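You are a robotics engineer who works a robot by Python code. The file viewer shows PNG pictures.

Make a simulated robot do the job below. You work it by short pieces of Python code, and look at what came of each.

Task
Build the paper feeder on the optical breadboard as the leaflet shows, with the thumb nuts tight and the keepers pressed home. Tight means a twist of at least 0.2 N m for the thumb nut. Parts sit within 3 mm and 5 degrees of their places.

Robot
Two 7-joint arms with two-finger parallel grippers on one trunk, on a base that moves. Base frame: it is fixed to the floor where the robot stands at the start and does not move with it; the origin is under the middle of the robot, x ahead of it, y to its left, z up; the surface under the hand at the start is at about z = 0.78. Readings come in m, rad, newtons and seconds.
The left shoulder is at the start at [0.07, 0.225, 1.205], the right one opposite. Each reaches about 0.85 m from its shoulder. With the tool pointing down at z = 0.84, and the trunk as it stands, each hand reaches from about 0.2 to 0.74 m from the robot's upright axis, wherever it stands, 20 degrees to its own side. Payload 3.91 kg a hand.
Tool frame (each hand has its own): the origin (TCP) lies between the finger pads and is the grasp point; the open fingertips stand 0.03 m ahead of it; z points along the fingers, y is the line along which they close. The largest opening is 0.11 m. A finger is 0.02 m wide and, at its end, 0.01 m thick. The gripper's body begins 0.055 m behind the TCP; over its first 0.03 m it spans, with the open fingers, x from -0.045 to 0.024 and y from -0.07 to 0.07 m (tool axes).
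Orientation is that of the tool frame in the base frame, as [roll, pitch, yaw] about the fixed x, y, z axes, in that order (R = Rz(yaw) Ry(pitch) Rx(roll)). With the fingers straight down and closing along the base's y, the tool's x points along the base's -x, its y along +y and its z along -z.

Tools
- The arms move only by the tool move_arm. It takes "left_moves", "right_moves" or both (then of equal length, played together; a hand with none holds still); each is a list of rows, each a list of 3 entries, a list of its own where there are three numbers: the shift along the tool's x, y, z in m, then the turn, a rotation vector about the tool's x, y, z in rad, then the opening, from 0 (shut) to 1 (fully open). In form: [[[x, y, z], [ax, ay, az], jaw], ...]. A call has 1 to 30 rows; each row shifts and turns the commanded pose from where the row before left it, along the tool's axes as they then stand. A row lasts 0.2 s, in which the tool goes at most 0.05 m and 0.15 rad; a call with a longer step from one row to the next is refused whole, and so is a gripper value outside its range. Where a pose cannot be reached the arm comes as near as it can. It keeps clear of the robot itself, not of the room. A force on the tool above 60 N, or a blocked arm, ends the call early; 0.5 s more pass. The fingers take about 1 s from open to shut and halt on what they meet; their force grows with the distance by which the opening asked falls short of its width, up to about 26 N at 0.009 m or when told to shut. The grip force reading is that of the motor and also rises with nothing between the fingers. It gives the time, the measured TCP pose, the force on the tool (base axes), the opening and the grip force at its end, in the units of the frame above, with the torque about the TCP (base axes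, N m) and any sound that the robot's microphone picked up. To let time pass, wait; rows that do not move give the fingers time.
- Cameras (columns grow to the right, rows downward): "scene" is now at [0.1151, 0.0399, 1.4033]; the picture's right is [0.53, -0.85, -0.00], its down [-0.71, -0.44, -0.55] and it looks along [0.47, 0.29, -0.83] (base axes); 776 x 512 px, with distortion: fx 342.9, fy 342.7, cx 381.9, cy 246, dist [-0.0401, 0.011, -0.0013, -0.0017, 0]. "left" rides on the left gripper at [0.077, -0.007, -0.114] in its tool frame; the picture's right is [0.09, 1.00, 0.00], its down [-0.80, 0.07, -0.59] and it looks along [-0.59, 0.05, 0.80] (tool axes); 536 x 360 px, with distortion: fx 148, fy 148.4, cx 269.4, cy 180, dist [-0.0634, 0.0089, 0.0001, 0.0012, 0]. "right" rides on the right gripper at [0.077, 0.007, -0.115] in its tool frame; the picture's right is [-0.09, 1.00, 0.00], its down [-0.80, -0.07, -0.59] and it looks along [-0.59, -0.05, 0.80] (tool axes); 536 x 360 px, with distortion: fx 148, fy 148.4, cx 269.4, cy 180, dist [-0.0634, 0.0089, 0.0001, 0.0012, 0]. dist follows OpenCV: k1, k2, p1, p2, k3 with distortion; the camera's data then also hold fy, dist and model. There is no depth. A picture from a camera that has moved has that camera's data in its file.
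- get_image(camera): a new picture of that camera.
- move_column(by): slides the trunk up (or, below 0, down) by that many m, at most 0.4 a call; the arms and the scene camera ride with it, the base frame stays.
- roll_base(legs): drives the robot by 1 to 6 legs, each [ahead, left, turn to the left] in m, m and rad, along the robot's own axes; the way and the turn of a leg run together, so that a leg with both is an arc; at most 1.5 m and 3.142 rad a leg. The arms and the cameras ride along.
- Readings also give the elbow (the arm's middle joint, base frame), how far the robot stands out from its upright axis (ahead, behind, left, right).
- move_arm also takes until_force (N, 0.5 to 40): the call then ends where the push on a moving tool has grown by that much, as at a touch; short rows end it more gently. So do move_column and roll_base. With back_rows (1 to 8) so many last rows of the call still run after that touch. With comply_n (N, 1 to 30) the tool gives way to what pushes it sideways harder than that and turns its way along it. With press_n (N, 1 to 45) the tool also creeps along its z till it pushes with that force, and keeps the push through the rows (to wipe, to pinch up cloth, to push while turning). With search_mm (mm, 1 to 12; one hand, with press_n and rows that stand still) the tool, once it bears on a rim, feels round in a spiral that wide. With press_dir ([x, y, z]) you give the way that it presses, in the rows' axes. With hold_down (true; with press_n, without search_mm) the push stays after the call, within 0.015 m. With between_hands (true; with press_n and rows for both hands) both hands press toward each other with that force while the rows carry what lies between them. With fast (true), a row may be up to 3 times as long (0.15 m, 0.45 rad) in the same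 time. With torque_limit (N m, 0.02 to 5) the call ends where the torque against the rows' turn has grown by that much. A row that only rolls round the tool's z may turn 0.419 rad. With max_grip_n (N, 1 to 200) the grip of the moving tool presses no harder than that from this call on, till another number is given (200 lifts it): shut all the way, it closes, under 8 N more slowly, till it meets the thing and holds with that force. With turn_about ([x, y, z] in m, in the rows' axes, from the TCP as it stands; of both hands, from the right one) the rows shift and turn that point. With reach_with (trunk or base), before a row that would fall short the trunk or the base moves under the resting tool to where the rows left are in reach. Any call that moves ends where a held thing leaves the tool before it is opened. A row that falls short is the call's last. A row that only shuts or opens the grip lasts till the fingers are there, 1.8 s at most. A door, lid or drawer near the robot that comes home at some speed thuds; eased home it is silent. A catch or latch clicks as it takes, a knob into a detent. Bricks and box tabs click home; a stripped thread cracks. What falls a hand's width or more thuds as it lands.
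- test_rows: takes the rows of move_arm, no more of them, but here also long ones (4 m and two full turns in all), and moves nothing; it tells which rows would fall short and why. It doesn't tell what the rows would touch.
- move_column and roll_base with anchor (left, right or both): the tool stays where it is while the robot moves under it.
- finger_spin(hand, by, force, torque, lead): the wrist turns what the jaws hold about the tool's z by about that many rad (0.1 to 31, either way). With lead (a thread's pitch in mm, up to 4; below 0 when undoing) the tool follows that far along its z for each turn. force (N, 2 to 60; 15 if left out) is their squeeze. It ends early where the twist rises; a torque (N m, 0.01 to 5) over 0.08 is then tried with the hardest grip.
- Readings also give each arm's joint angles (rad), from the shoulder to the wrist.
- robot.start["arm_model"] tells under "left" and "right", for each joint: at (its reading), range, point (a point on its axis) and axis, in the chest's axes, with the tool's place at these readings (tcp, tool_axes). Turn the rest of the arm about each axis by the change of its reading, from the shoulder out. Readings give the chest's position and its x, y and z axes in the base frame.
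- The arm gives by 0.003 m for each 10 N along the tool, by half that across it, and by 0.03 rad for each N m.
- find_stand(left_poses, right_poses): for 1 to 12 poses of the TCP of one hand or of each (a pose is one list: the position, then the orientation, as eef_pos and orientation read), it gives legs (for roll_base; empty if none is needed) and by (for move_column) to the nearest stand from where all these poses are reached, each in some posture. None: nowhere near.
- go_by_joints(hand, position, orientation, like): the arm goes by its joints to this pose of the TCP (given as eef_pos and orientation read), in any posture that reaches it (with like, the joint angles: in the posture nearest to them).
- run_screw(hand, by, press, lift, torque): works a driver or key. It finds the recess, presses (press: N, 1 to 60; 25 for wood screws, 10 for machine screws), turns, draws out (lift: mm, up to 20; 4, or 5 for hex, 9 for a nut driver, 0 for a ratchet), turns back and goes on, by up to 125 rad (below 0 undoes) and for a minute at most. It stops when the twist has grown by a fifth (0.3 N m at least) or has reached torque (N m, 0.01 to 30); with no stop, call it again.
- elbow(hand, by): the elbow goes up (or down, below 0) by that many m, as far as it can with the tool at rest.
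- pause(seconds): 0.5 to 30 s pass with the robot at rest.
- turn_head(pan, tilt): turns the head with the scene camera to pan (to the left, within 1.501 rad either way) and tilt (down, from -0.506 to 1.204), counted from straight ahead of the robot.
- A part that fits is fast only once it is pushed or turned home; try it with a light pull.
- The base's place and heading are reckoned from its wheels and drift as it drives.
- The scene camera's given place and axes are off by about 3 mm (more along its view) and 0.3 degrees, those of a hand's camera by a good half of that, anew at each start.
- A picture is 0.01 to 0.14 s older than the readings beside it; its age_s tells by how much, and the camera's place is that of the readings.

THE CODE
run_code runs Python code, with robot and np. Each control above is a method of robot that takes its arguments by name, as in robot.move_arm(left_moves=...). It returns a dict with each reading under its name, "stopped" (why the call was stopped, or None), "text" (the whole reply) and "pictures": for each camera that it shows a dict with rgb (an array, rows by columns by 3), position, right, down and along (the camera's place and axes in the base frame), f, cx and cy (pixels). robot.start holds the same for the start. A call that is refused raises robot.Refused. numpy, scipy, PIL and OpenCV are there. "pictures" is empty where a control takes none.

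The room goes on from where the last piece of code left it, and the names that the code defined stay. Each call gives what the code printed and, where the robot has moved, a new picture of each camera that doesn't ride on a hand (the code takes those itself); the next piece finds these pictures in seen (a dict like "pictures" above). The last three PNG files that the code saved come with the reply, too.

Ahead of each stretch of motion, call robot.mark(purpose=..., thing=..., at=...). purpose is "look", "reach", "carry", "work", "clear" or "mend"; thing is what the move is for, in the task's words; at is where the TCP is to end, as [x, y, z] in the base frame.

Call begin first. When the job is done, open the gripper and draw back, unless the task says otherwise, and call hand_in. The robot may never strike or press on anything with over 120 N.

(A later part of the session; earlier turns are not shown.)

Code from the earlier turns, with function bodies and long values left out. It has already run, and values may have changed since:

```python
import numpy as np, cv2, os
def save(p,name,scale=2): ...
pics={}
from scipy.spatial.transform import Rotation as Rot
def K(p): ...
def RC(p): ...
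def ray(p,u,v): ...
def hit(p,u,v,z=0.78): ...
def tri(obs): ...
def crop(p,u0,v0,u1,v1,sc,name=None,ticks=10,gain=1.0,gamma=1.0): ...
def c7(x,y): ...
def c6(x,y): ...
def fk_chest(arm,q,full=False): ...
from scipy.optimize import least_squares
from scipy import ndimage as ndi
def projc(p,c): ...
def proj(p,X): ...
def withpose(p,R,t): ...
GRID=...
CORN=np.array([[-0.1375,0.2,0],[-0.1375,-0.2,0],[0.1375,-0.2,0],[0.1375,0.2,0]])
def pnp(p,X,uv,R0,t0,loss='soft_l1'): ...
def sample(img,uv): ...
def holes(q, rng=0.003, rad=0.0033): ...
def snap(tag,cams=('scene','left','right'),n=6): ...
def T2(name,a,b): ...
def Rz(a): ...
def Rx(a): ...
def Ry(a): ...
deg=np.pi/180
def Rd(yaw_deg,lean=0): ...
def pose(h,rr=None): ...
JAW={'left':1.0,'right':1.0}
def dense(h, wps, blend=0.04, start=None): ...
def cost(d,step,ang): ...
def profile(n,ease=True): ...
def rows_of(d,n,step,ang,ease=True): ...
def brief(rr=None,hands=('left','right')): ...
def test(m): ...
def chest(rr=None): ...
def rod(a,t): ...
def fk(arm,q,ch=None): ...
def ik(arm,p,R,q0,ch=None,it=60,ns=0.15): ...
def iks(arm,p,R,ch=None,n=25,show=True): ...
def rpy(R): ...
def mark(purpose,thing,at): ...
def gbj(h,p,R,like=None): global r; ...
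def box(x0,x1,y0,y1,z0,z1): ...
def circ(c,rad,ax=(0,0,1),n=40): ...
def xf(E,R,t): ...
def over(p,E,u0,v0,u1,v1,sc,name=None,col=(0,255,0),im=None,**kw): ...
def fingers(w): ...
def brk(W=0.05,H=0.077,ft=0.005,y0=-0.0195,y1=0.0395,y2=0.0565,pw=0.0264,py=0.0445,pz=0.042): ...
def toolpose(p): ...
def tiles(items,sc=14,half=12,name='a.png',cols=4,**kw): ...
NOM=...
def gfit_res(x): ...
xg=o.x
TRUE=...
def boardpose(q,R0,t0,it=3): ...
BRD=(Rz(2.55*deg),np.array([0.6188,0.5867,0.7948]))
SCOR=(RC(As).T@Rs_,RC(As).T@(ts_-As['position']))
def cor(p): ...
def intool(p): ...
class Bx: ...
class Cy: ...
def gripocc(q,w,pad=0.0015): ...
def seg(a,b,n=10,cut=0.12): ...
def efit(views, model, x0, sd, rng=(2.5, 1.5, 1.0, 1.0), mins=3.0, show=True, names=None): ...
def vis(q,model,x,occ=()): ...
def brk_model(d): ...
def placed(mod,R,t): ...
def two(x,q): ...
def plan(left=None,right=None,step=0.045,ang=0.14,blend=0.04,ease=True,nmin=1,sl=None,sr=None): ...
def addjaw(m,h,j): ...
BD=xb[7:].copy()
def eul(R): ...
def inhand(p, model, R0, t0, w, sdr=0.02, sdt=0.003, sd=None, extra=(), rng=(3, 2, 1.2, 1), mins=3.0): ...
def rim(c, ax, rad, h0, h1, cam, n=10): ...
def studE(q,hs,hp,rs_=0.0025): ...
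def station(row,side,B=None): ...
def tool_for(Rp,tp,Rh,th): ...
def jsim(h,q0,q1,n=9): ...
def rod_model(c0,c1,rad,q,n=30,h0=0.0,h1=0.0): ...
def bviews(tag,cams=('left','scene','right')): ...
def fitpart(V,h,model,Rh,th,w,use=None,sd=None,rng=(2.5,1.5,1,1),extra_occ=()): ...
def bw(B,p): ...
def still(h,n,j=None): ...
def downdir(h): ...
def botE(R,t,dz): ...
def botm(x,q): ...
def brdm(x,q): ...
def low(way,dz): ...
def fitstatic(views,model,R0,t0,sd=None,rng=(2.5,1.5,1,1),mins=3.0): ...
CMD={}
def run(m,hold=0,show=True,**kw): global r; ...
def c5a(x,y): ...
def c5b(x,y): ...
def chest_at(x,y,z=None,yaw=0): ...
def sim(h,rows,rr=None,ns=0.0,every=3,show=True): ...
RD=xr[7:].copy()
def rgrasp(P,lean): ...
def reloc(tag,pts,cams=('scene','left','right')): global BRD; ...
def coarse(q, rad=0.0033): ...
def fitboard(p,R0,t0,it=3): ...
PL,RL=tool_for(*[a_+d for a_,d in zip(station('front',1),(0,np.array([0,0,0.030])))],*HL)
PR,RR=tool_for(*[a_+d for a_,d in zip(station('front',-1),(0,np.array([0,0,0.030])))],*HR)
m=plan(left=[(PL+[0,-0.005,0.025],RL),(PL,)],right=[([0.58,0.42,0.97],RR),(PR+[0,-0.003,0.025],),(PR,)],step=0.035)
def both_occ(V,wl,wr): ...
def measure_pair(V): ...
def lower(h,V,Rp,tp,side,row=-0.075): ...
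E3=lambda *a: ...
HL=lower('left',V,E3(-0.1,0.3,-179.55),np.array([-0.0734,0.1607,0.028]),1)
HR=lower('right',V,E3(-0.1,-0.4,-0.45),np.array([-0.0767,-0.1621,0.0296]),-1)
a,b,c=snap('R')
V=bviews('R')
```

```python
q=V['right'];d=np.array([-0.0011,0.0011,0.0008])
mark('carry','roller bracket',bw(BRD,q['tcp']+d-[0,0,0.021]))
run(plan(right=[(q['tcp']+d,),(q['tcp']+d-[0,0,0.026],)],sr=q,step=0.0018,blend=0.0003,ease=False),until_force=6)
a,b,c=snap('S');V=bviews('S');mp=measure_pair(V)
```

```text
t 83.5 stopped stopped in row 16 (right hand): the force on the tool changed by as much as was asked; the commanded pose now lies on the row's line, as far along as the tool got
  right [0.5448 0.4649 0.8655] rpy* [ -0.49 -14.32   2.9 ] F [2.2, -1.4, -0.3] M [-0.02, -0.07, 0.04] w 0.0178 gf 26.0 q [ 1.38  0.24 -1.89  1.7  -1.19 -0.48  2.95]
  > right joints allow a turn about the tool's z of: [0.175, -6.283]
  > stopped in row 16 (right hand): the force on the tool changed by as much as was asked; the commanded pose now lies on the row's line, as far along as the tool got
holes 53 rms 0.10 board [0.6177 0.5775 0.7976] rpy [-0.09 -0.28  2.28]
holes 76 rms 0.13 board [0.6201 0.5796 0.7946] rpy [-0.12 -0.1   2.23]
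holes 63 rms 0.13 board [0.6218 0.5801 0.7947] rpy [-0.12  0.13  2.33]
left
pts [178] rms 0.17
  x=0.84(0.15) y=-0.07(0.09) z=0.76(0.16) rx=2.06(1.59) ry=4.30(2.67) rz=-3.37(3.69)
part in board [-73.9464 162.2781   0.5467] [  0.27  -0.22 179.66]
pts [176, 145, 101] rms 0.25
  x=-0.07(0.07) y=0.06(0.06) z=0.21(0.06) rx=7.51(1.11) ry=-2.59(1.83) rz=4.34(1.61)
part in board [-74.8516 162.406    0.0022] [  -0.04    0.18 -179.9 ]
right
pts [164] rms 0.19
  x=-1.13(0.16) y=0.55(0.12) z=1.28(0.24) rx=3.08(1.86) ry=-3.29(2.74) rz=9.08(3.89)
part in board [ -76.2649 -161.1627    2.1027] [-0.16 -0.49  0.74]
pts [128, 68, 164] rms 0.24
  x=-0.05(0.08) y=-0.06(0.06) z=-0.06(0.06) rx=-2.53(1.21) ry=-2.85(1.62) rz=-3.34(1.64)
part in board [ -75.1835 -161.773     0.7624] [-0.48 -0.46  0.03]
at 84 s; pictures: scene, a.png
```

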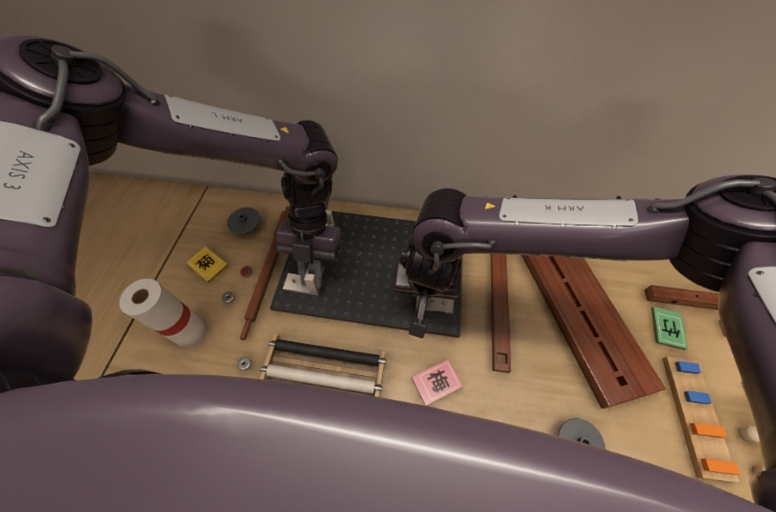

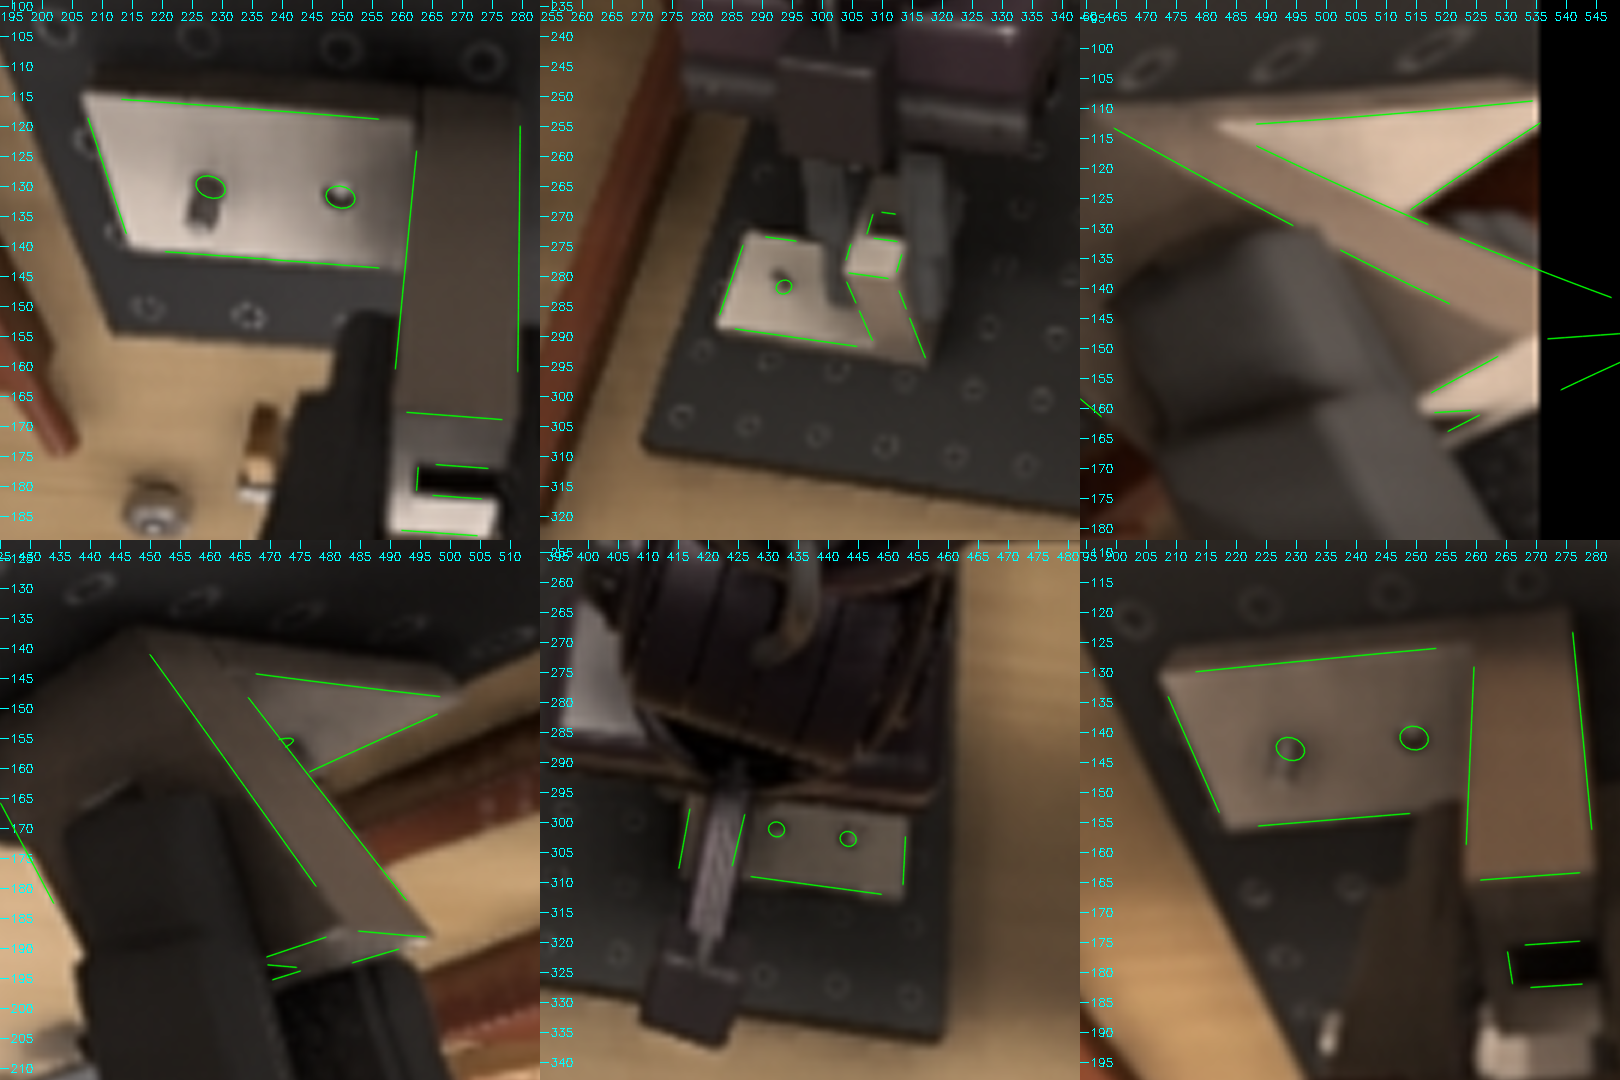

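```python
STAND={}
for t in 'ABDEFGJKL': STAND[t]=0
for t in 'PQRS': STAND[t]=1
SB={0:(Rz(2.55*deg),np.array([0.6188,0.5867,0.7948])),1:BRD}
OBS={}
def addobs(tag,cams=('left','right','scene')):
    for c in cams:
        k=tag+'_'+c
        if k not in pics or k in OBS: continue
        q=cor(pics[k]);B=SB[STAND[tag]]
        try: R,t,n,e=fitboard(q,B[0].T@RC(q),B[0].T@(q['position']-B[1]))
        except Exception as ex: continue
        if n>45 and e<0.25: OBS[k]=(R,t,q['H'])
for t in STAND: addobs(t)
print(list(OBS))
def mean_tool(p):
    h=p['cam'];Rt=RC(p)@NOM[h][0].T;pt=p['position']-Rt@NOM[h][1];p2,R2=pose(h,p['read']);return pt,Rt,p2,R2
for h in('left','right'):
    D=np.array([np.r_[Rt.T@(p2-pt),Rot.from_matrix(Rt.T@R2).as_rotvec()] for pt,Rt,p2,R2 in [mean_tool(p) for k,p in pics.items() if p.get('cam')==h and 'read' in p]])
    print(h,'reading minus camera-derived: mean',D.mean(0)*1000,'sd',D.std(0)*1000)
def handeye():
    ns=len(SB)
    def f(x):
        res=list(gfit_res(x[:28]))
        for k,(R,t,H) in OBS.items():
            p=pics[k];h=p['cam'];s_=STAND[k.split('_')[0]];y=x[28+6*s_:34+6*s_];Rb=Rot.from_rotvec(y[:3]).as_matrix()@SB[s_][0];tb=SB[s_][1]+y[3:]
            if h=='scene': continue
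            i=0 if h=='left' else 1
            Rm=NOM[h][0]@Rot.from_rotvec(x[6*i:6*i+3]).as_matrix();tm=NOM[h][1]+NOM[h][0]@x[6*i+3:6*i+6]
            Rt=Rb@R@Rm.T;pt=Rb@t+tb-Rt@tm;p1,R1,p2,R2=mean_tool(p)
            res+=list((pt-(p1+p2)/2)/0.0009)+list((Rot.from_matrix(Rt@R1.T).as_rotvec()+Rot.from_matrix(Rt@R2.T).as_rotvec())/2/0.002)
        return np.array(res)
    o=least_squares(f,np.r_[xg,np.zeros(6*ns)],x_scale=0.001);x=o.x
    print('rms',np.sqrt((o.fun**2).mean()),'sd',np.sqrt(np.diag(np.linalg.inv(o.jac.T@o.jac)))[:12]*1000);print(x[:12]*1000,x[21:24]*1000)
    n0=len(gfit_res(xg));ks=[k for k in OBS if not k.endswith('scene')]
    for k,e in zip(ks,o.fun[n0:].reshape(-1,6)): print(k,np.round(e[:3]*0.9,1),np.round(e[3:]*2,1))
    print(x[28:].reshape(-1,6)*1000)
    return x
xh=handeye()
print({h:NOM[h][1]+NOM[h][0]@xh[6*i+3:6*i+6] for i,h in enumerate(('left','right'))},{h:TRUE[h][1] for h in TRUE})
```

```text
['A_left', 'A_right', 'A_scene', 'B_left', 'B_right', 'B_scene', 'D_left', 'D_right', 'D_scene', 'E_left', 'E_right', 'E_scene', 'F_left', 'F_right', 'F_scene', 'G_left', 'G_right', 'G_scene', 'J_left', 'J_right', 'J_scene', 'K_left', 'K_right', 'K_scene', 'L_left', 'L_right', 'L_scene', 'P_left', 'P_right', 'P_scene', 'Q_left', 'Q_right', 'Q_scene', 'R_left', 'R_right', 'R_scene', 'S_left', 'S_right', 'S_scene']
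left reading minus camera-derived: mean [ 0.254  -0.9955  0.186   1.2281 -0.656   0.3336] sd [0.7016 1.0734 0.974  1.5985 1.5944 1.386 ]
right reading minus camera-derived: mean [-0.3627 -0.6909 -0.9081 -0.2187  0.9352  1.284 ] sd [1.0655 0.8752 0.7611 1.1023 0.9806 0.8819]
rms 0.7224782680759787 sd [0.768  0.8216 0.6305 0.1795 0.5116 0.5437 0.7623 0.8133 0.6067 0.1816 0.5063 0.5392]
[-3.9978  2.9985 -1.2439  2.8862 -0.3728 -4.4503 -3.4718 -1.0325  0.5083 -0.986  -0.4241  3.1539] [ 9.5336 28.5425  0.809 ]
A_left [ 1.2 -0.1  0.8] [0.8 4.4 0.2]
A_right [-1.8  0.4 -0.1] [ 0.1 -3.5 -0.1]
B_left [-2.8 -0.   1.7] [ 1.6 -0.9  2.5]
B_right [ 0.4  0.9 -0.5] [ 1.   0.4 -0.7]
D_left [ 1.1 -0.1 -0.6] [-0.5 -2.1 -1.8]
D_right [-0.2  0.5  0.2] [-0.6  0.8 -0.2]
E_left [ 0.6 -0.6 -0.4] [-0.9 -1.4  0.3]
E_right [ 0.2  0.4 -0.5] [-0.1  0.3 -0.8]
F_left [ 1.  -0.5  0.5] [-0.1 -0.3 -0.1]
F_right [ 0.   0.6 -0.5] [ 0.  -0.3 -0.9]
G_left [ 0.5 -0.6 -0.9] [-0.5 -2.3 -0.2]
G_right [-0.4 -0.1  1.9] [-1.7  0.4 -0. ]
J_left [ 0.9  0.2 -0.4] [-0.   2.6  0.7]
J_right [-1.1 -0.4  0.9] [ 0.5 -1.  -1.6]
K_left [ 0.4 -0.2 -0.5] [-1.4  3.4  0.8]
K_right [-0.2 -0.2  0.1] [-1.  -0.1  1. ]
L_left [ 0.2 -0.1 -1. ] [ 0.7 -1.8  1.5]
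L_right [-0.2 -0.1 -0.6] [ 1.3 -0.3  0.4]
P_left [1.  0.9 0.4] [ 0.1  2.3 -0. ]
P_right [-1.2  0.5  1.2] [-1.1 -1.2 -0.1]
Q_left [ 0.   0.4 -1. ] [ 0.8 -0.4 -0.6]
Q_right [-0.8 -0.7  0.3] [ 0.6 -0.4  1.2]
R_left [ 0.1  0.4 -0.4] [ 1.7 -0.  -0.4]
R_right [ 0.3 -1.   0. ] [ 0.2 -0.1  1.6]
S_left [ 0.   0.5 -0.5] [ 0.6 -0.6 -0.3]
S_right [ 0.6 -0.9 -0.1] [0.1 1.7 0.1]
[[ 1.6872 -1.2872  1.0579  0.2865  0.491   3.1657]
 [-0.4563 -2.051   0.2648  0.6794  0.8206  3.2668]]
{'left': array([ 0.0807, -0.0056, -0.1174]), 'right': array([ 0.0758,  0.0061, -0.1125])} {'left': array([ 0.0792, -0.0053, -0.1148]), 'right': array([ 0.0741,  0.0062, -0.1102])}
at 84 s; pictures: none, as the robot has not moved
```

```python
def adopt(x):
    global xg,TRUE,SCOR,BRD
    xg=x[:28].copy();TRUE={h:(NOM[h][0]@Rot.from_rotvec(xg[6*i:6*i+3]).as_matrix(),NOM[h][1]+NOM[h][0]@xg[6*i+3:6*i+6]) for i,h in enumerate(('left','right'))}
    for s_ in SB:
        y=x[28+6*s_:34+6*s_];SB[s_]=(Rot.from_rotvec(y[:3]).as_matrix()@SB[s_][0],SB[s_][1]+y[3:])
    Rs=[];Ts=[]
    for k,(R,t,H) in OBS.items():
        if k.endswith('scene') and len(H)>100:
            p=pics[k];B=SB[STAND[k.split('_')[0]]];Rs.append(RC(p).T@B[0]@R);Ts.append(RC(p).T@(B[0]@t+B[1]-p['position']))
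    SCOR=(Rot.from_matrix(np.array(Rs)).mean().as_matrix(),np.mean(Ts,0));print('scene',Rot.from_matrix(SCOR[0]).as_rotvec(),SCOR[1],np.std(Ts,0))
    BRD=SB[max(SB)];print(BRD[1],Rot.from_matrix(BRD[0]).as_euler('xyz',degrees=True))
adopt(xh)
Pl=cor(pics['P_left']);Hl=cor(pics['H_left']);Il=cor(pics['I_left'])
tiles([(Pl,139,105),(Pl,89,116),(Pl,201,152),(Pl,121,64),(Hl,306,14),(cor(pics['B_left']),206,151),(cor(pics['Q_left']),219,174),(cor(pics['Q_left']),123,146),(cor(pics['S_left']),219,184),(cor(pics['A_right']),412,21),(cor(pics['P_scene']),244,364),(cor(pics['P_scene']),228,298)],sc=12,half=15,gamma=0.7)
save(pics['S_left'],'b.png',3)
```

```text
scene [ 0.0028 -0.0018 -0.0003] [-0.0001  0.0043  0.0049] [0.0004 0.0008 0.0003]
[0.6199 0.5795 0.7986] [-0.0309 -0.1164  2.3406]
at 84 s; pictures: a.png, b.png
```

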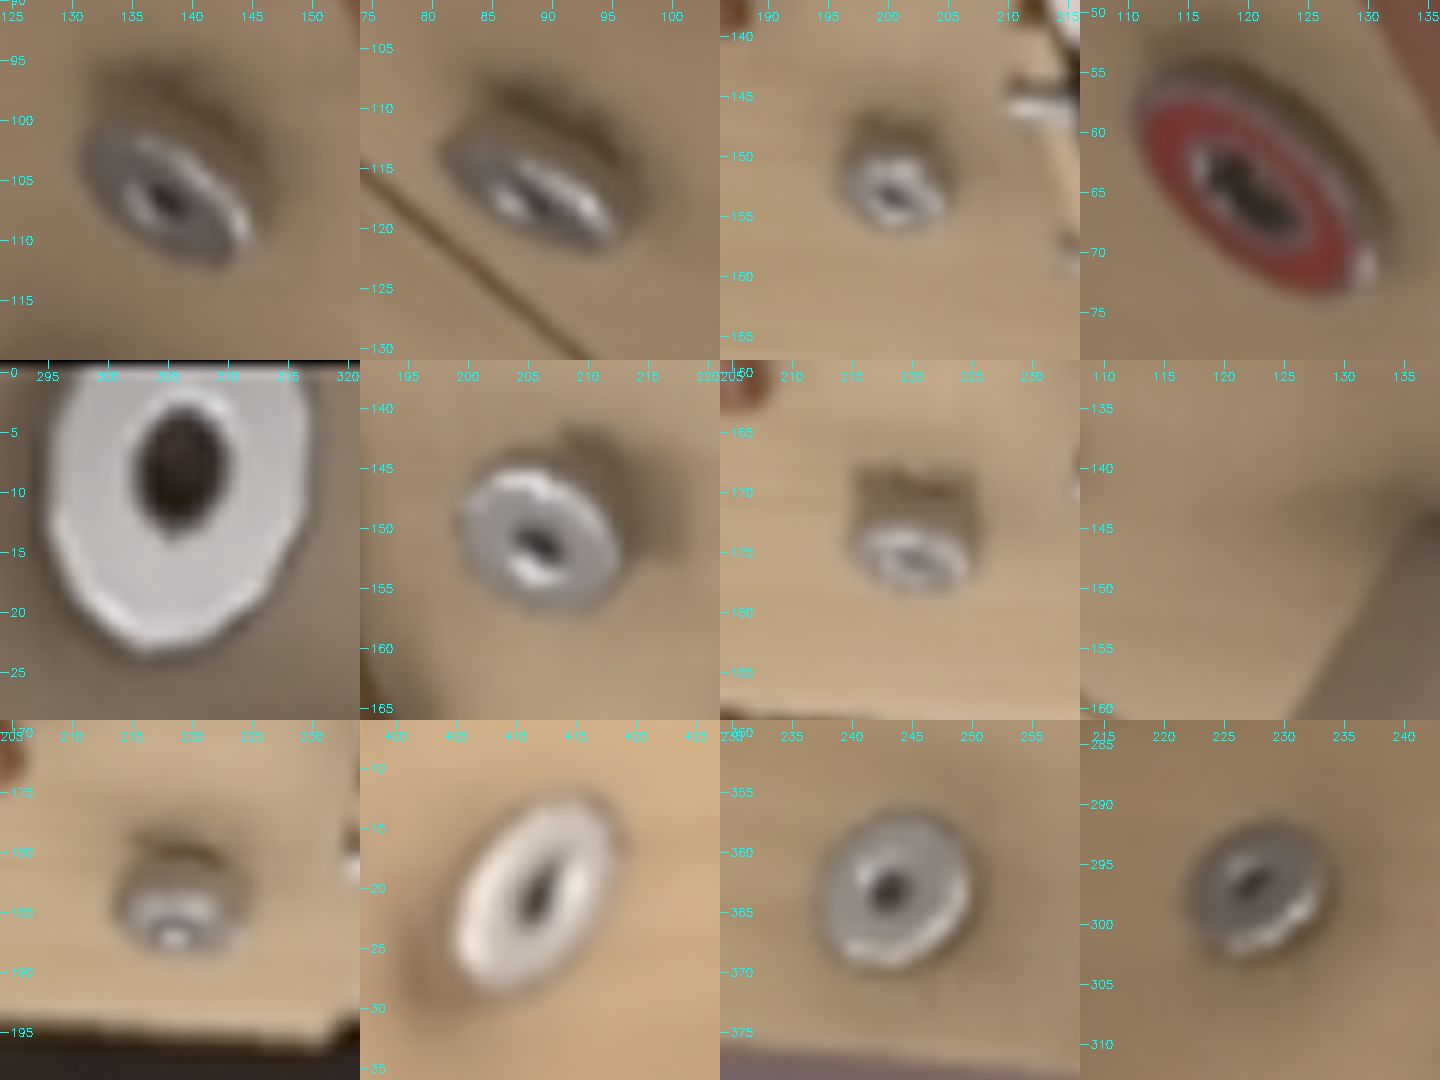

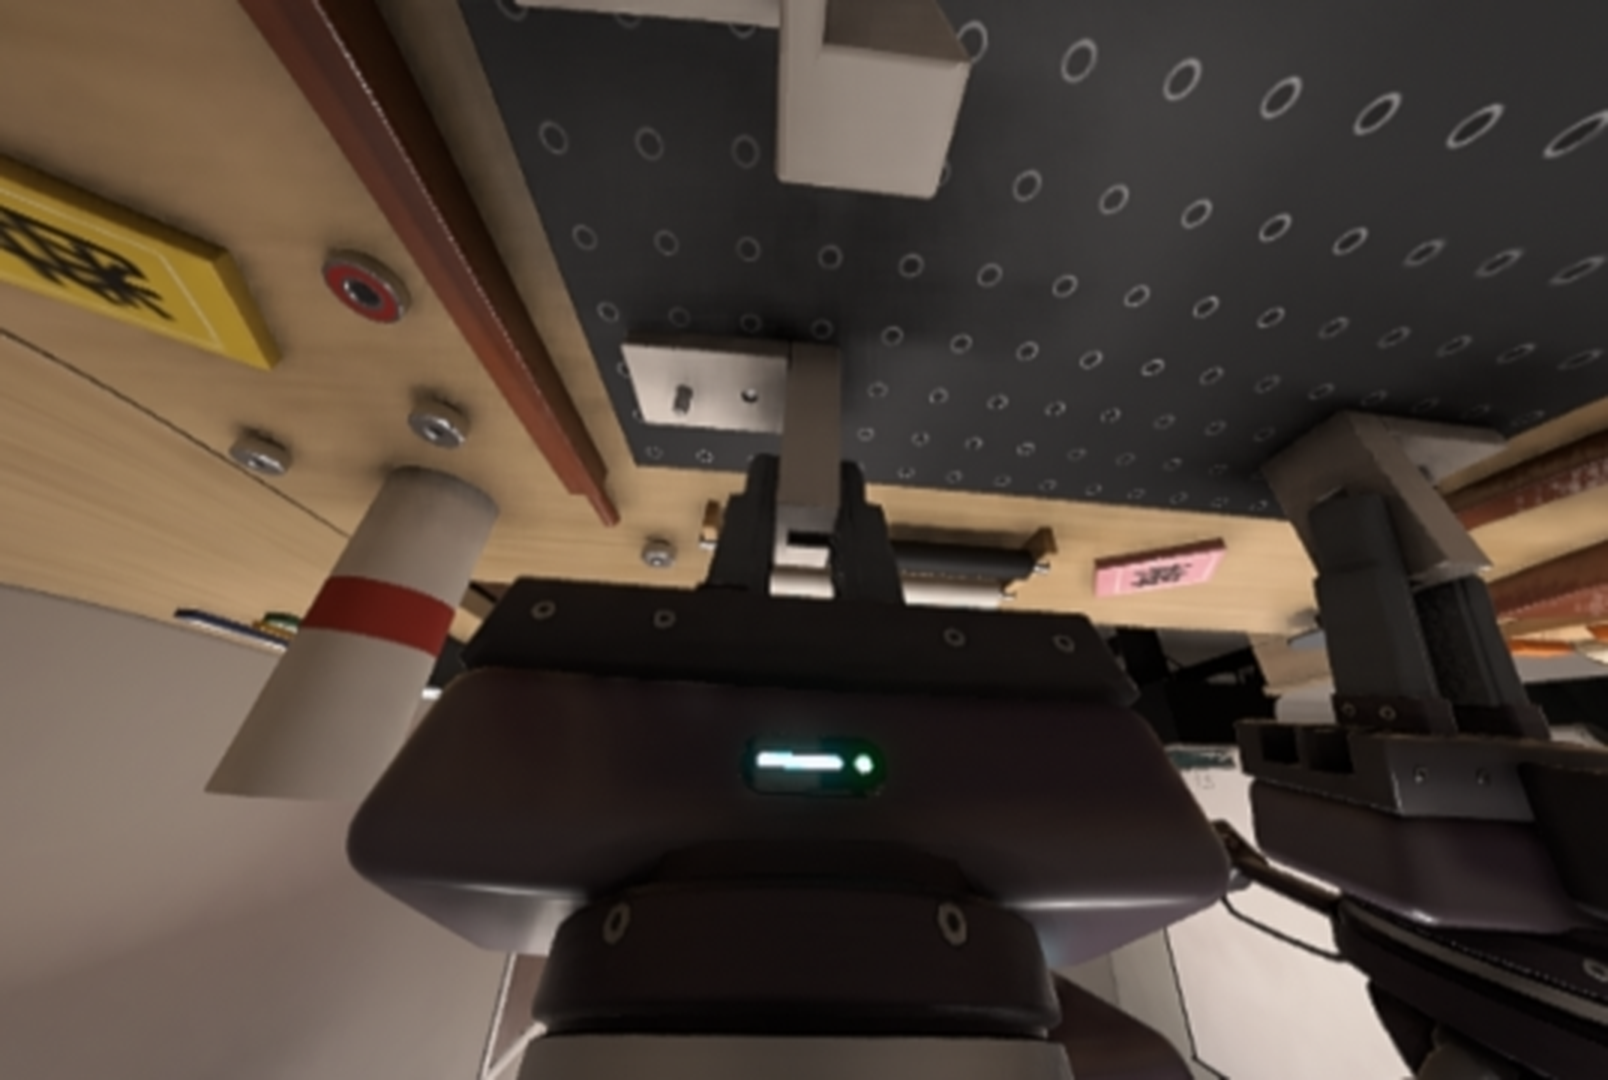

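```python
GB=[(-.024,.024,-.058,.058,-.076,-.055),(-.026,.026,-.06,.06,-.105,-.076),(-.045,-.024,-.016,.016,-.105,-.057),(.062,.104,-.024,.012,-.15,-.102)]
def gripE(pt,Rt,w):
    E=fingers(w)
    for b_ in GB: E+=box(*b_)
    E+=circ([0,0,-.125],.037)+circ([0,0,-.16],.042)
    return xf(E,Rt,pt)
qa=cor(pics['A_left']);over(cor(pics['A_scene']),gripE(qa['tcp'],qa['Rt'],0.11),175,0,335,140,7,'a.png',gamma=0.6)
qa=cor(pics['P_left']);over(cor(pics['P_scene']),gripE(qa['tcp'],qa['Rt'],0.0175),280,150,400,280,8,'b.png',gamma=0.6)
qa=cor(pics['S_right']);over(cor(pics['S_left']),gripE(qa['tcp'],qa['Rt'],0.0175),380,140,536,360,5,'c.png',gamma=0.55);
```

```text
at 84 s; pictures: a.png, b.png, c.png
```

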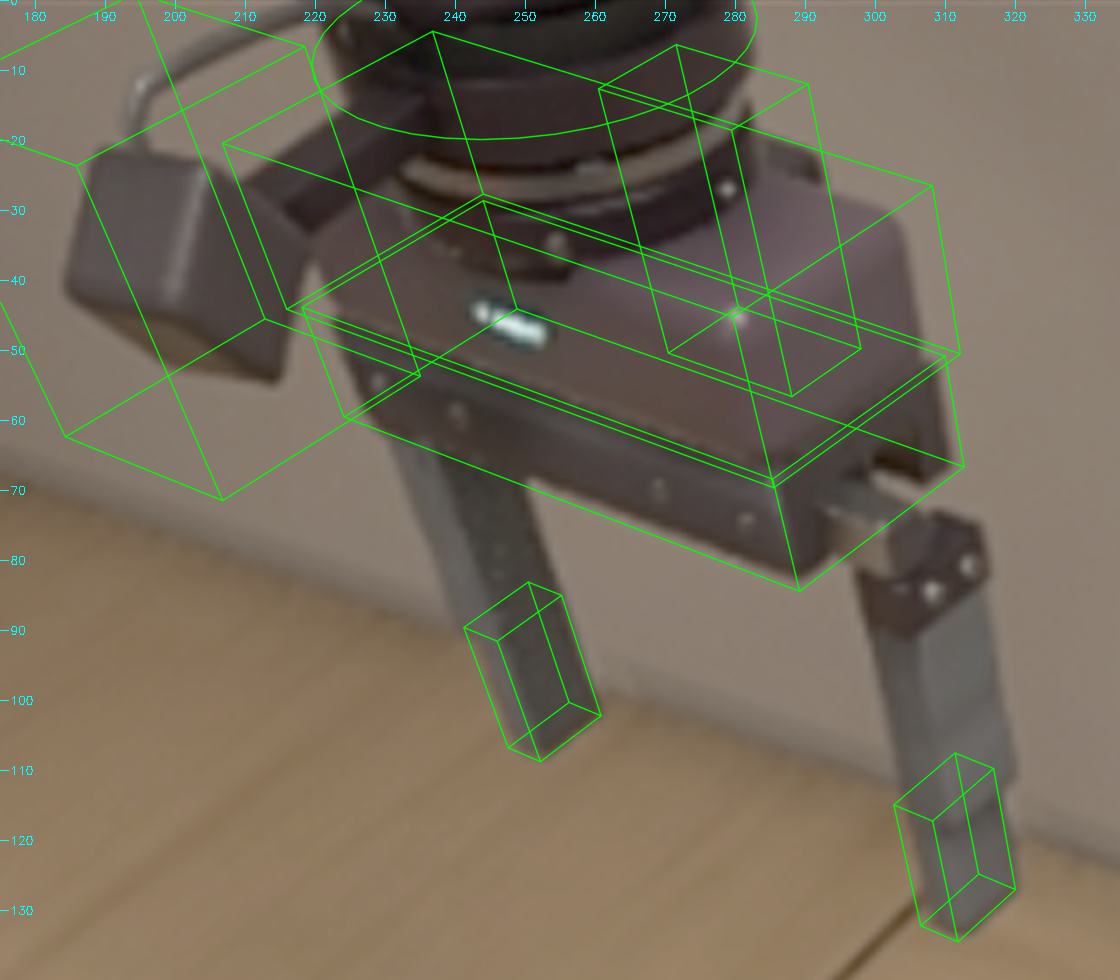

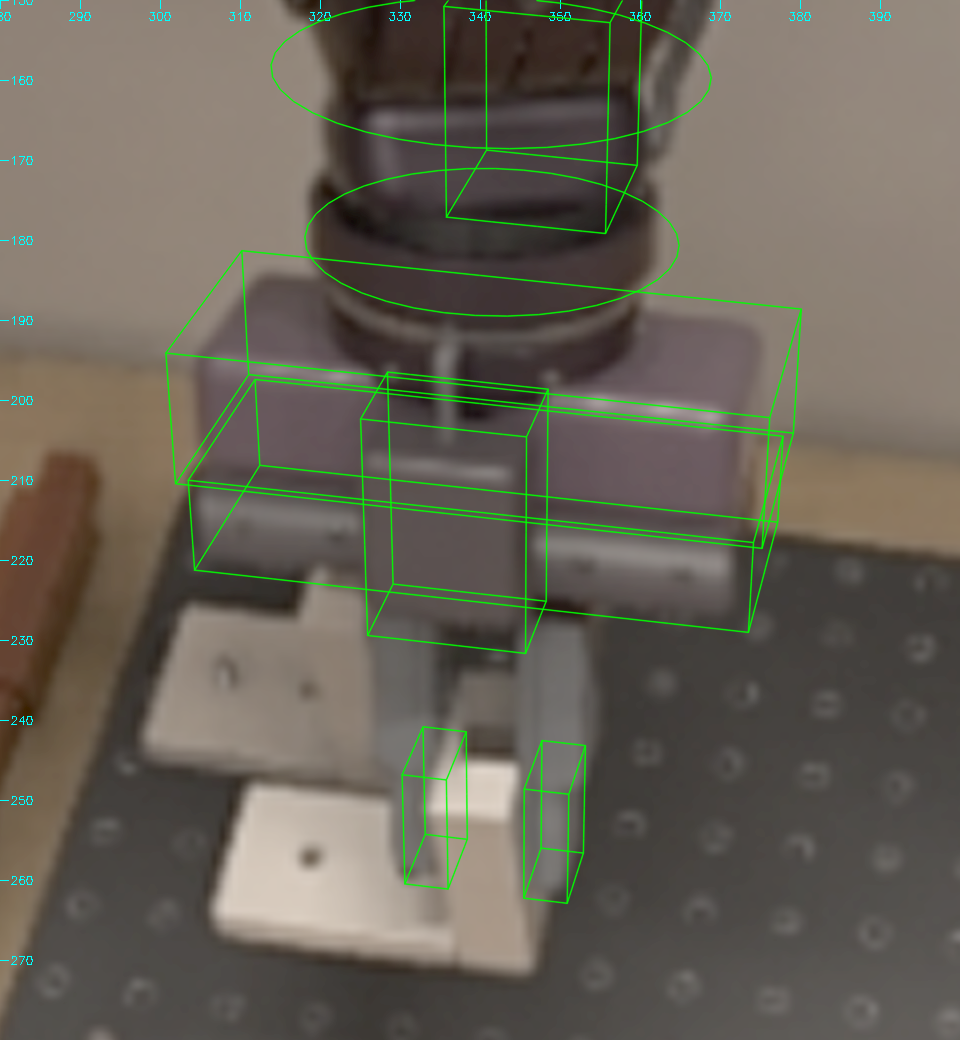

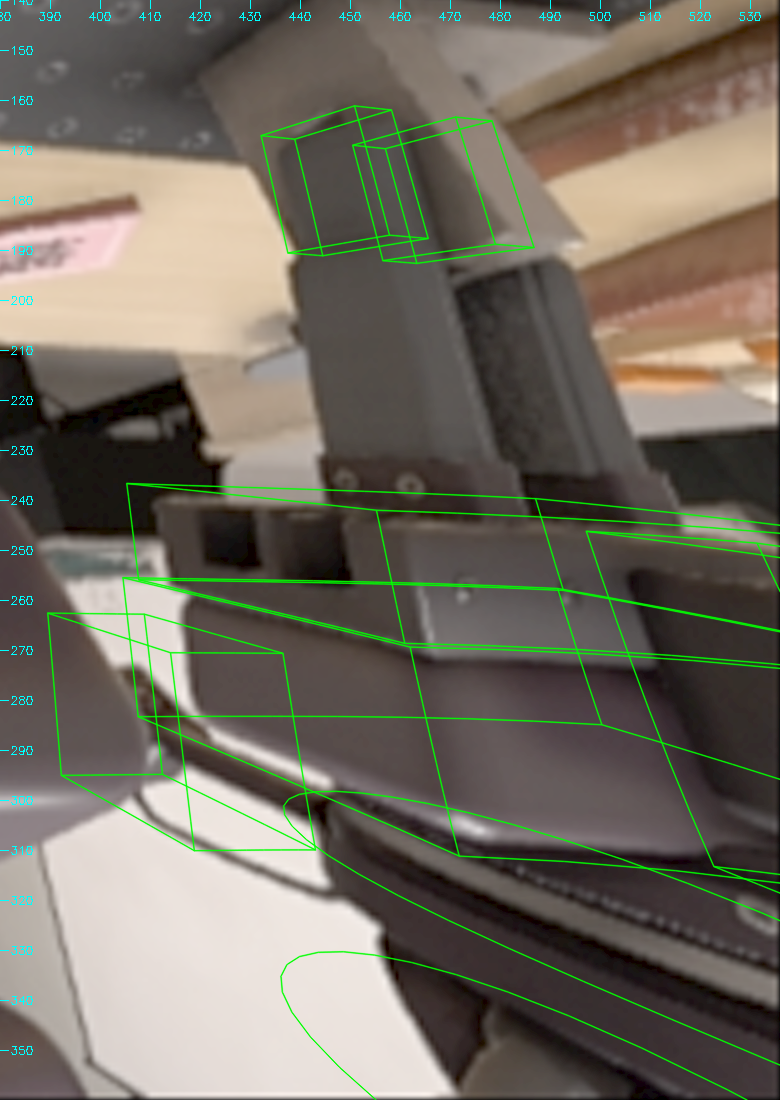

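```python
def bp(k):
    R,t,H=OBS[k];return withpose(pics[k],R,t)
N1,e=tri([(bp('A_scene'),305.25,280.75),(bp('A_left'),237.1,45.75),(bp('P_scene'),243.1,363.3),(bp('P_left'),200.3,153.2),(bp('Q_left'),219.9,175.7)]);print(N1,e)
N2,e=tri([(bp('A_scene'),307.9,218.1),(bp('A_left'),273.5,109.9),(bp('P_scene'),227.5,296.6),(bp('P_left'),137.9,106.7)]);print(N2,e)
N3,e=tri([(bp('A_left'),329,96.5),(bp('P_left'),89,116.8),(bp('A_right'),495,62.5)]);print(N3,e)
RO,e=tri([(bp('A_scene'),237.1,182),(bp('A_left'),318.1,73.25),(bp('P_scene'),141,296.7)]);print(RO,e)
B1,e=tri([(bp('A_scene'),330.8,201.5),(bp('A_left'),268,135),(bp('P_left'),120.8,65.6),(bp('P_scene'),246.3,271.8)]);print('bearing',B1,e)
TZ=-0.0165
# obstacles in the board frame
def brk_boxes(d,R,t): return [b_.mv(R,np.array(t)) for b_ in (Bx(-d[0]/2,d[0]/2,d[3],d[4],0,d[2]),Bx(-d[0]/2,d[0]/2,d[4],d[5],0,d[1]+0.001))]
OB={'roll':[Cy(0.034,TZ,0.162,np.eye(3),[RO[0],RO[1],0])],'wall':[Bx(0.18,0.4,-2,2,-1,2)],'table':[Bx(-0.36,0.18,-1.5,0.48,-0.06,TZ)],'board':[Bx(-.1375,.1375,-.2,.2,TZ,0)],
    'RR':brk_boxes(BD,np.eye(3),[0.05,-0.1625,0]),'RL':brk_boxes(BD,Rz(np.pi),[0.05,0.1625,0]),'FR':brk_boxes(RD,np.eye(3),[-0.075,-0.1625,0]),'FL':brk_boxes(RD,Rz(np.pi),[-0.075,0.1625,0]),
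    'rack':[Bx(-0.335,-0.185,-0.065,0.178,TZ,0.013)],'post':[Bx(-0.205,0.135,0.225,0.25,TZ,0.008)]}
def sdf(o,X):
    L=(X-o.t)@o.R
    if isinstance(o,Bx): d=np.maximum(o.lo-L,L-o.hi)
    else: d=np.stack([np.hypot(L[:,0],L[:,1])-o.rad,np.maximum(o.z0-L[:,2],L[:,2]-o.z1)],1)
    return np.linalg.norm(np.maximum(d,0),axis=1)+np.minimum(d.max(1),0)
def boxpts(x0,x1,y0,y1,z0,z1,h=0.006):
    g=[np.linspace(a_,b_,max(2,int(np.ceil((b_-a_)/h))+1)) for a_,b_ in((x0,x1),(y0,y1),(z0,z1))];P=np.stack(np.meshgrid(*g,indexing='ij'),-1)
    k=np.ones(P.shape[:3],bool);k[1:-1,1:-1,1:-1]=False;return P[k]
def cylpts(rad,z0,z1,h=0.008): return np.vstack([circ([0,0,z],rad,n=25)[0] for z in np.linspace(z0,z1,max(2,int((z1-z0)/h)+1))])
GP={'body':np.vstack([boxpts(-.024,.024,-.057,.057,-.103,-.055),boxpts(-.045,-.024,-.015,.015,-.105,-.057),cylpts(.036,-.15,-.103),cylpts(.046,-.22,-.15)]),'cam':np.vstack([boxpts(.064,.099,-.022,.022,-.145,-.104),boxpts(.03,.07,-.012,.012,-.16,-.12)])}
def gpts(w):
    F=[]
    for sg in(1,-1):
        for th,z0,z1 in((0.010,0.005,0.03),(0.016,-0.07,0.005)):
            a_,b_=sorted([sg*w/2,sg*(w/2+th)]);F.append(boxpts(-.01,.01,a_,b_,z0,z1,0.005))
    return GP|{'fing':np.vstack(F)}
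def clear_at(p,R,w,held=None,skip=(),B=None):
    B=B or BRD;out={};P=gpts(w)
    if held is not None: P=P|{'held':held}
    for part,X in P.items():
        X=(X@R.T+p-B[1])@B[0]
        for nm_,os_ in OB.items():
            if nm_ in skip: continue
            out[(part,nm_)]=min(sdf(o_,X).min() for o_ in os_)
    return out
def poses_of(h,rows,start=None):
    p,R=start or CMD.get(h) or pose(h);out=[]
    for a_ in rows:
        for f_ in(0.5,1): out.append((p+R@a_[0]*f_,R@Rot.from_rotvec(np.array(a_[1])*f_).as_matrix(),a_[2]*0.11))
        p,R=out[-1][:2]
    return out
def clear(m,held={},skip=(),lim=0.025,w=None):
    for k,rows in m.items():
        h=k[:-6];best={}
        for i,(p,R,ww) in enumerate(poses_of(h,rows)):
            for kk,v in clear_at(p,R,max(ww,(w or {}).get(h,0)),held.get(h),skip).items():
                if v<best.get(kk,(9,))[0]: best[kk]=(v,i//2)
        print(' clearance',h,{'%s-%s'%kk:(round(v*1000),i) for kk,(v,i) in sorted(best.items(),key=lambda x:x[1]) if v<lim})
for nm_,N in(('n1',N1),('n2',N2),('n3',N3)):
    P=bw(BRD,[N[0],N[1],TZ+0.0325]);print(nm_,P,[(y,round(1000*min(v for k,v in clear_at(P,Rd(y),0.038,skip=('table',)).items()))) for y in range(-300,41,20)])
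print('wall',bw(BRD,[0.18,0,0]))
```

```text
[-0.255   0.2152 -0.0042] [array([-0.2,  0. ]), array([ 0., -0.]), array([-0. , -0.2]), array([0.1, 0.1]), array([ 0.2, -0.1])]
[-0.1252  0.3002 -0.0044] [array([-0.2, -0.1]), array([-0.2,  0.2]), array([-0.1,  0.1]), array([ 0.1, -0.1])]
[-0.1621  0.4379 -0.0059] [array([-0.5,  0.7]), array([-0.7, -0.4]), array([ 1.3, -1.6])]
[-0.2077  0.3554  0.1589] [array([0.1, 0.3]), array([-0.4,  0.3]), array([-0.6, -0.1])]
bearing [-0.0557  0.2871 -0.0125] [array([-0.4, -0.3]), array([-0.5, -0.2]), array([ 0.7, -0.6]), array([-0.6, -0.3])]
n1 [0.3563 0.7841 0.8139] [(-300, 10), (-280, 16), (-260, 16), (-240, 12), (-220, 5), (-200, 1), (-180, 2), (-160, 1), (-140, 3), (-120, 10), (-100, 14), (-80, 16), (-60, 12), (-40, 5), (-20, 1), (0, 2), (20, 1), (40, 3)]
n2 [0.4826 0.8744 0.8141] [(-300, 8), (-280, 4), (-260, 11), (-240, 19), (-220, 18), (-200, 14), (-180, 15), (-160, 9), (-140, 4), (-120, 8), (-100, 4), (-80, 11), (-60, -8), (-40, -32), (-20, -31), (0, -4), (20, 9), (40, 4)]
n3 [0.4401 1.0104 0.814 ] [(-300, -33), (-280, -28), (-260, 0), (-240, 1), (-220, 1), (-200, 3), (-180, -1), (-160, 11), (-140, 13), (-120, 15), (-100, 13), (-80, 16), (-60, 1), (-40, 1), (-20, 3), (0, -1), (20, 9), (40, -19)]
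wall [0.7998 0.5869 0.7989]
at 84 s; pictures: none, as the robot has not moved
```

```python
def Rv(yaw): return BRD[0]@Rd(yaw-2.34)   # square to the board, yaw roughly in base terms
def check(m,held={},skip=(),every=6,w=None):
    test(m);clear(m,held,skip,w=w)
    for k in m: sim(k[:-6],m[k],every=every)
pl,Rl=pose('left');pr,Rr=pose('right');JAW['left']=JAW['right']=0.35
Pn=bw(BRD,[N1[0],N1[1],TZ+0.0325])
m=plan(left=[(pl+[0,0,0.06],),([0.44,0.74,0.915],Rv(-110)),(Pn+[0,0,0.06],Rv(-80)),(Pn+[0,0,0.03],)],right=[(pr+[0,0,0.06],),([0.64,0.16,1.06],Rd(0,10))])
check(m)
```

```text
16 rows: every row is in reach
 clearance left {'fing-FL': (9, 1), 'cam-roll': (21, 15), 'fing-post': (23, 15), 'fing-rack': (24, 15)}
 clearance right {'fing-FR': (8, 0)}
   5 [0.49  0.713 0.921] [ 1.76  0.97 -2.17  1.97 -1.18  0.14  0.01] e 0.000 elbow [0.38 0.93 1.31]
   11 [0.411 0.753 0.902] [ 1.72  1.34 -2.25  2.32 -1.13 -0.34  0.72] e 0.000 elbow [0.28 0.98 1.28]
   15 [0.355 0.783 0.844] [ 1.58  1.51 -2.4   2.28 -0.87 -0.51  0.76] e 0.000 elbow [0.23 0.99 1.27]
   5 [0.57  0.377 0.963] [ 1.53  0.56 -1.73  1.92 -1.36 -0.32  2.87] e 0.000 elbow [0.46 0.1  1.27]
   11 [0.614 0.234 1.026] [ 1.66  0.94 -1.67  1.88 -1.41 -0.11  2.48] e 0.000 elbow [0.38 0.01 1.3 ]
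   15 [0.638 0.157 1.06 ] [ 1.74  1.04 -1.67  1.72 -1.47 -0.02  2.25] e 0.001 elbow [ 0.36 -0.01  1.31]
at 84 s; pictures: scene
```

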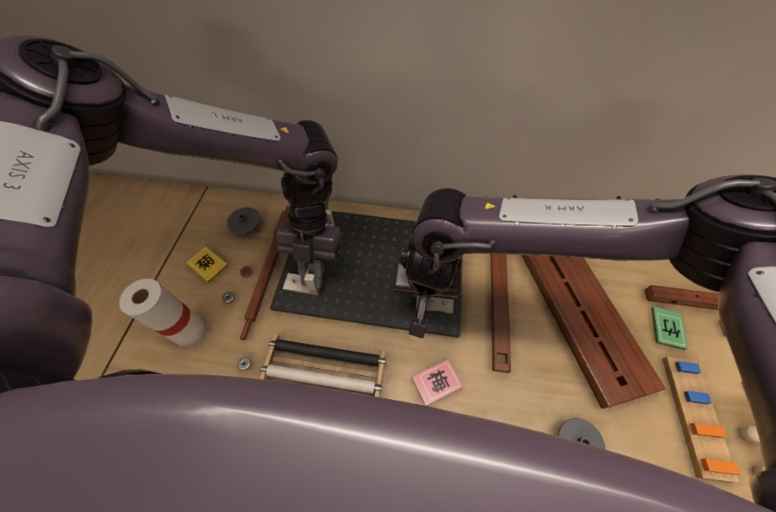

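```python
mark('clear','roller brackets',pl+[0,0,0.06])
run({'left_moves':[[[0,0,0],[0,0,0],0.35]],'right_moves':[[[0,0,0],[0,0,0],0.35]]},show=False)
def plan(left=None,right=None,step=0.045,ang=0.14,blend=0.04,ease=True,nmin=1,sl=None,sr=None):
    st={'left':sl if sl is not None else CMD.get('left'),'right':sr if sr is not None else CMD.get('right')}
    st={h:((v['tcp'],v['Rt']) if isinstance(v,dict) else v) for h,v in st.items()}
    ds={h:dense(h,w,blend,st[h]) for h,w in(('left',left),('right',right)) if w}
    tot=max(cost(d,step,ang)[-1] for d in ds.values());n=nmin
    while profile(n,ease)[1]<tot-1e-3: n+=1
    return {h+'_moves':rows_of(d,n,step,ang,ease) for h,d in ds.items()}
CMD.clear();pl,Rl=pose('left');pr,Rr=pose('right')
m=plan(left=[(pl+[0,0,0.06],),([0.44,0.74,0.915],Rv(-115)),(Pn+[0,0,0.06],Rv(-95)),(Pn+[0,0,0.025],)],right=[(pr+[0,0,0.06],),([0.62,0.16,1.0],Rd(0,14))])
clear(m)
mark('reach','thumb nut',Pn)
run(m,hold=1)
a,b,c=snap('T');qT=cor(b)
def nutE(c,top,rad=0.0123): return circ(np.array(c),rad,top)+circ(np.array(c),0.0035,top)
over(qT,nutE(bw(BRD,N1),[0,0,1]),215,100,325,190,10,'a.png');
```

```text
clearance left {'fing-FL': (9, 1), 'cam-roll': (13, 13), 'fing-post': (20, 13), 'fing-rack': (23, 13)}
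 clearance right {'fing-FR': (9, 0)}
  meas-cmd left [ 0.9  3.4 -0.9] [ 0.12 -0.1  -0.09]
  meas-cmd right [-0.2 -0.5 -2.9] [0.09 0.02 0.29]
t 88.8 stopped None
  left [0.3572 0.7875 0.838 ] rpy* [  0.21   0.11 -95.09] F [-0.3, -1.0, 0.0] M [0.0, -0.02, -0.02] w 0.0385 gf 0.0 q [ 1.46  1.51 -2.29  2.26 -0.87 -0.5   0.49]
  right [0.6198 0.1595 0.9971] rpy* [  0.09 -13.98   0.26] F [-0.7, 0.2, 1.0] M [-0.03, 0.01, 0.01] w 0.0387 gf 0.1 q [ 1.67  1.14 -1.77  1.86 -1.26 -0.15  2.26]
  > left joints allow a turn about the tool's z of: [3.491, -2.443]
  > right joints allow a turn about the tool's z of: [0.698, -5.411]
at 89 s; pictures: scene, a.png
```

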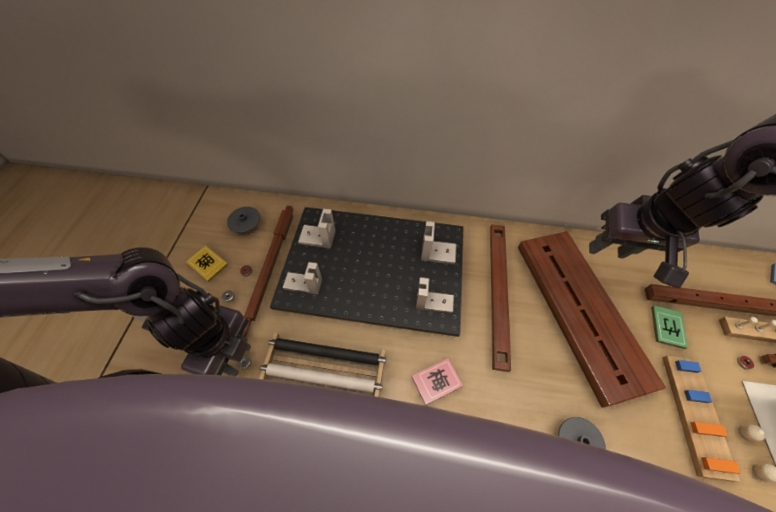

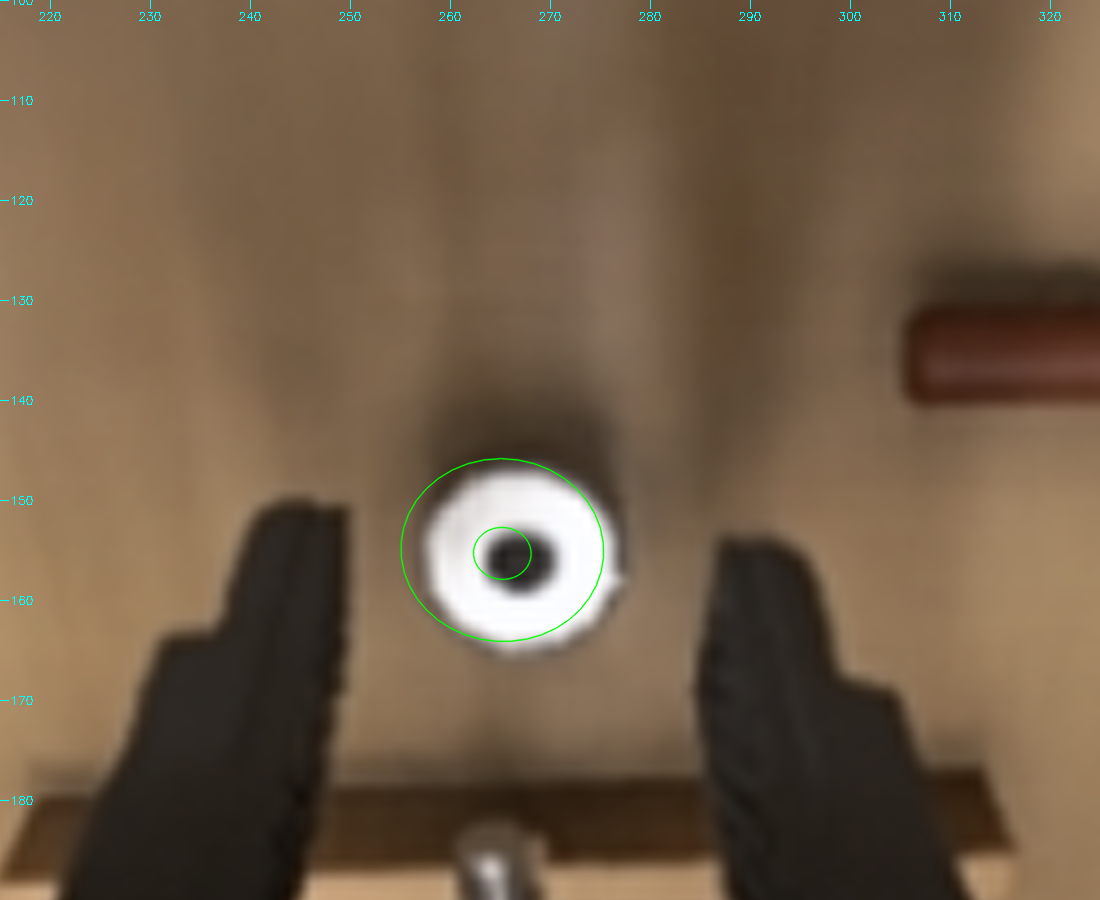

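```python
def nutmodel(R,rad=0.0118,hr=0.0042):
    return lambda x,q:(circ(x[:3],x[3],R[:,2],n=49)+circ(x[:3],x[4],R[:,2],n=25),[])
def findnut(q,c0,w,R=np.eye(3),sdz=0.0,rng=(3,2,1,1)):
    x=efit([(q,gripocc(q,w,0.0005))],nutmodel(R),np.r_[c0,0.0118,0.0042],[.004,.004,sdz,.0004,.0005],names='x y z R r'.split(),rng=rng);findnut.E=nutmodel(R)(x,q)[0];return x[:3]
def est_tool(q,h):
    # best guess of the pose that the next rows start from, in the frame of this picture's own pose
    return q['tcp'],q['Rt']
c0=hit(qT,267,156,bw(BRD,N1)[2]);cn=findnut(qT,c0,0.0385);print(cn,qT['tcp'],CMD['left'][0])
Gn=np.array([cn[0],cn[1],cn[2]-0.009+0.030])
mark('reach','thumb nut',Gn)
m=plan(left=[(Gn+[0,0,0.016],Rv(-95)),(Gn,)],sl=qT,step=0.008,blend=0.003)
run(addjaw(m,'left',0.0),hold=1)
a,b=snap('U',('scene','left'));qU=intool(b)
ct=findnut(qU,np.array([0,0,0.021]),0.024,sdz=0.0);print(ct);E1=findnut.E
ct2=findnut(qU,np.array([0,0,0.021]),0.024,sdz=0.004);print(ct2)
over(qU,E1,230,125,310,195,12,'a.png');
```

```text
pts [74] rms 0.15
  x=358.60(0.08) y=782.89(0.08) R=11.59(0.07) r=4.18(0.10)
[0.3586 0.7829 0.7937] [0.3594 0.7864 0.838 ] [0.3563 0.7841 0.8389]
  meas-cmd left [ 1.2  1.3 -1. ] [ 0.25 -0.21 -0.14]
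t 90.7 stopped None
  left [0.3566 0.7818 0.8147] rpy* [  0.15   0.11 -95.09] F [-0.5, -0.8, 0.1] M [0.03, 0.04, 0.0] w 0.0249 gf 26.0 q [ 1.4   1.44 -2.3   2.22 -0.78 -0.52  0.49]
  > left joints allow a turn about the tool's z of: [3.491, -2.443]
pts [74] rms 0.18
  x=1.50(0.07) y=-0.05(0.07) R=11.67(0.06) r=4.46(0.09)
[ 0.0015 -0.0001  0.021 ]
pts [74] rms 0.18
  x=1.11(1.58) y=-0.03(0.13) z=21.68(2.77) R=11.73(0.24) r=4.48(0.12)
[ 0.0011 -0.      0.0217]
at 91 s; pictures: scene, a.png
```

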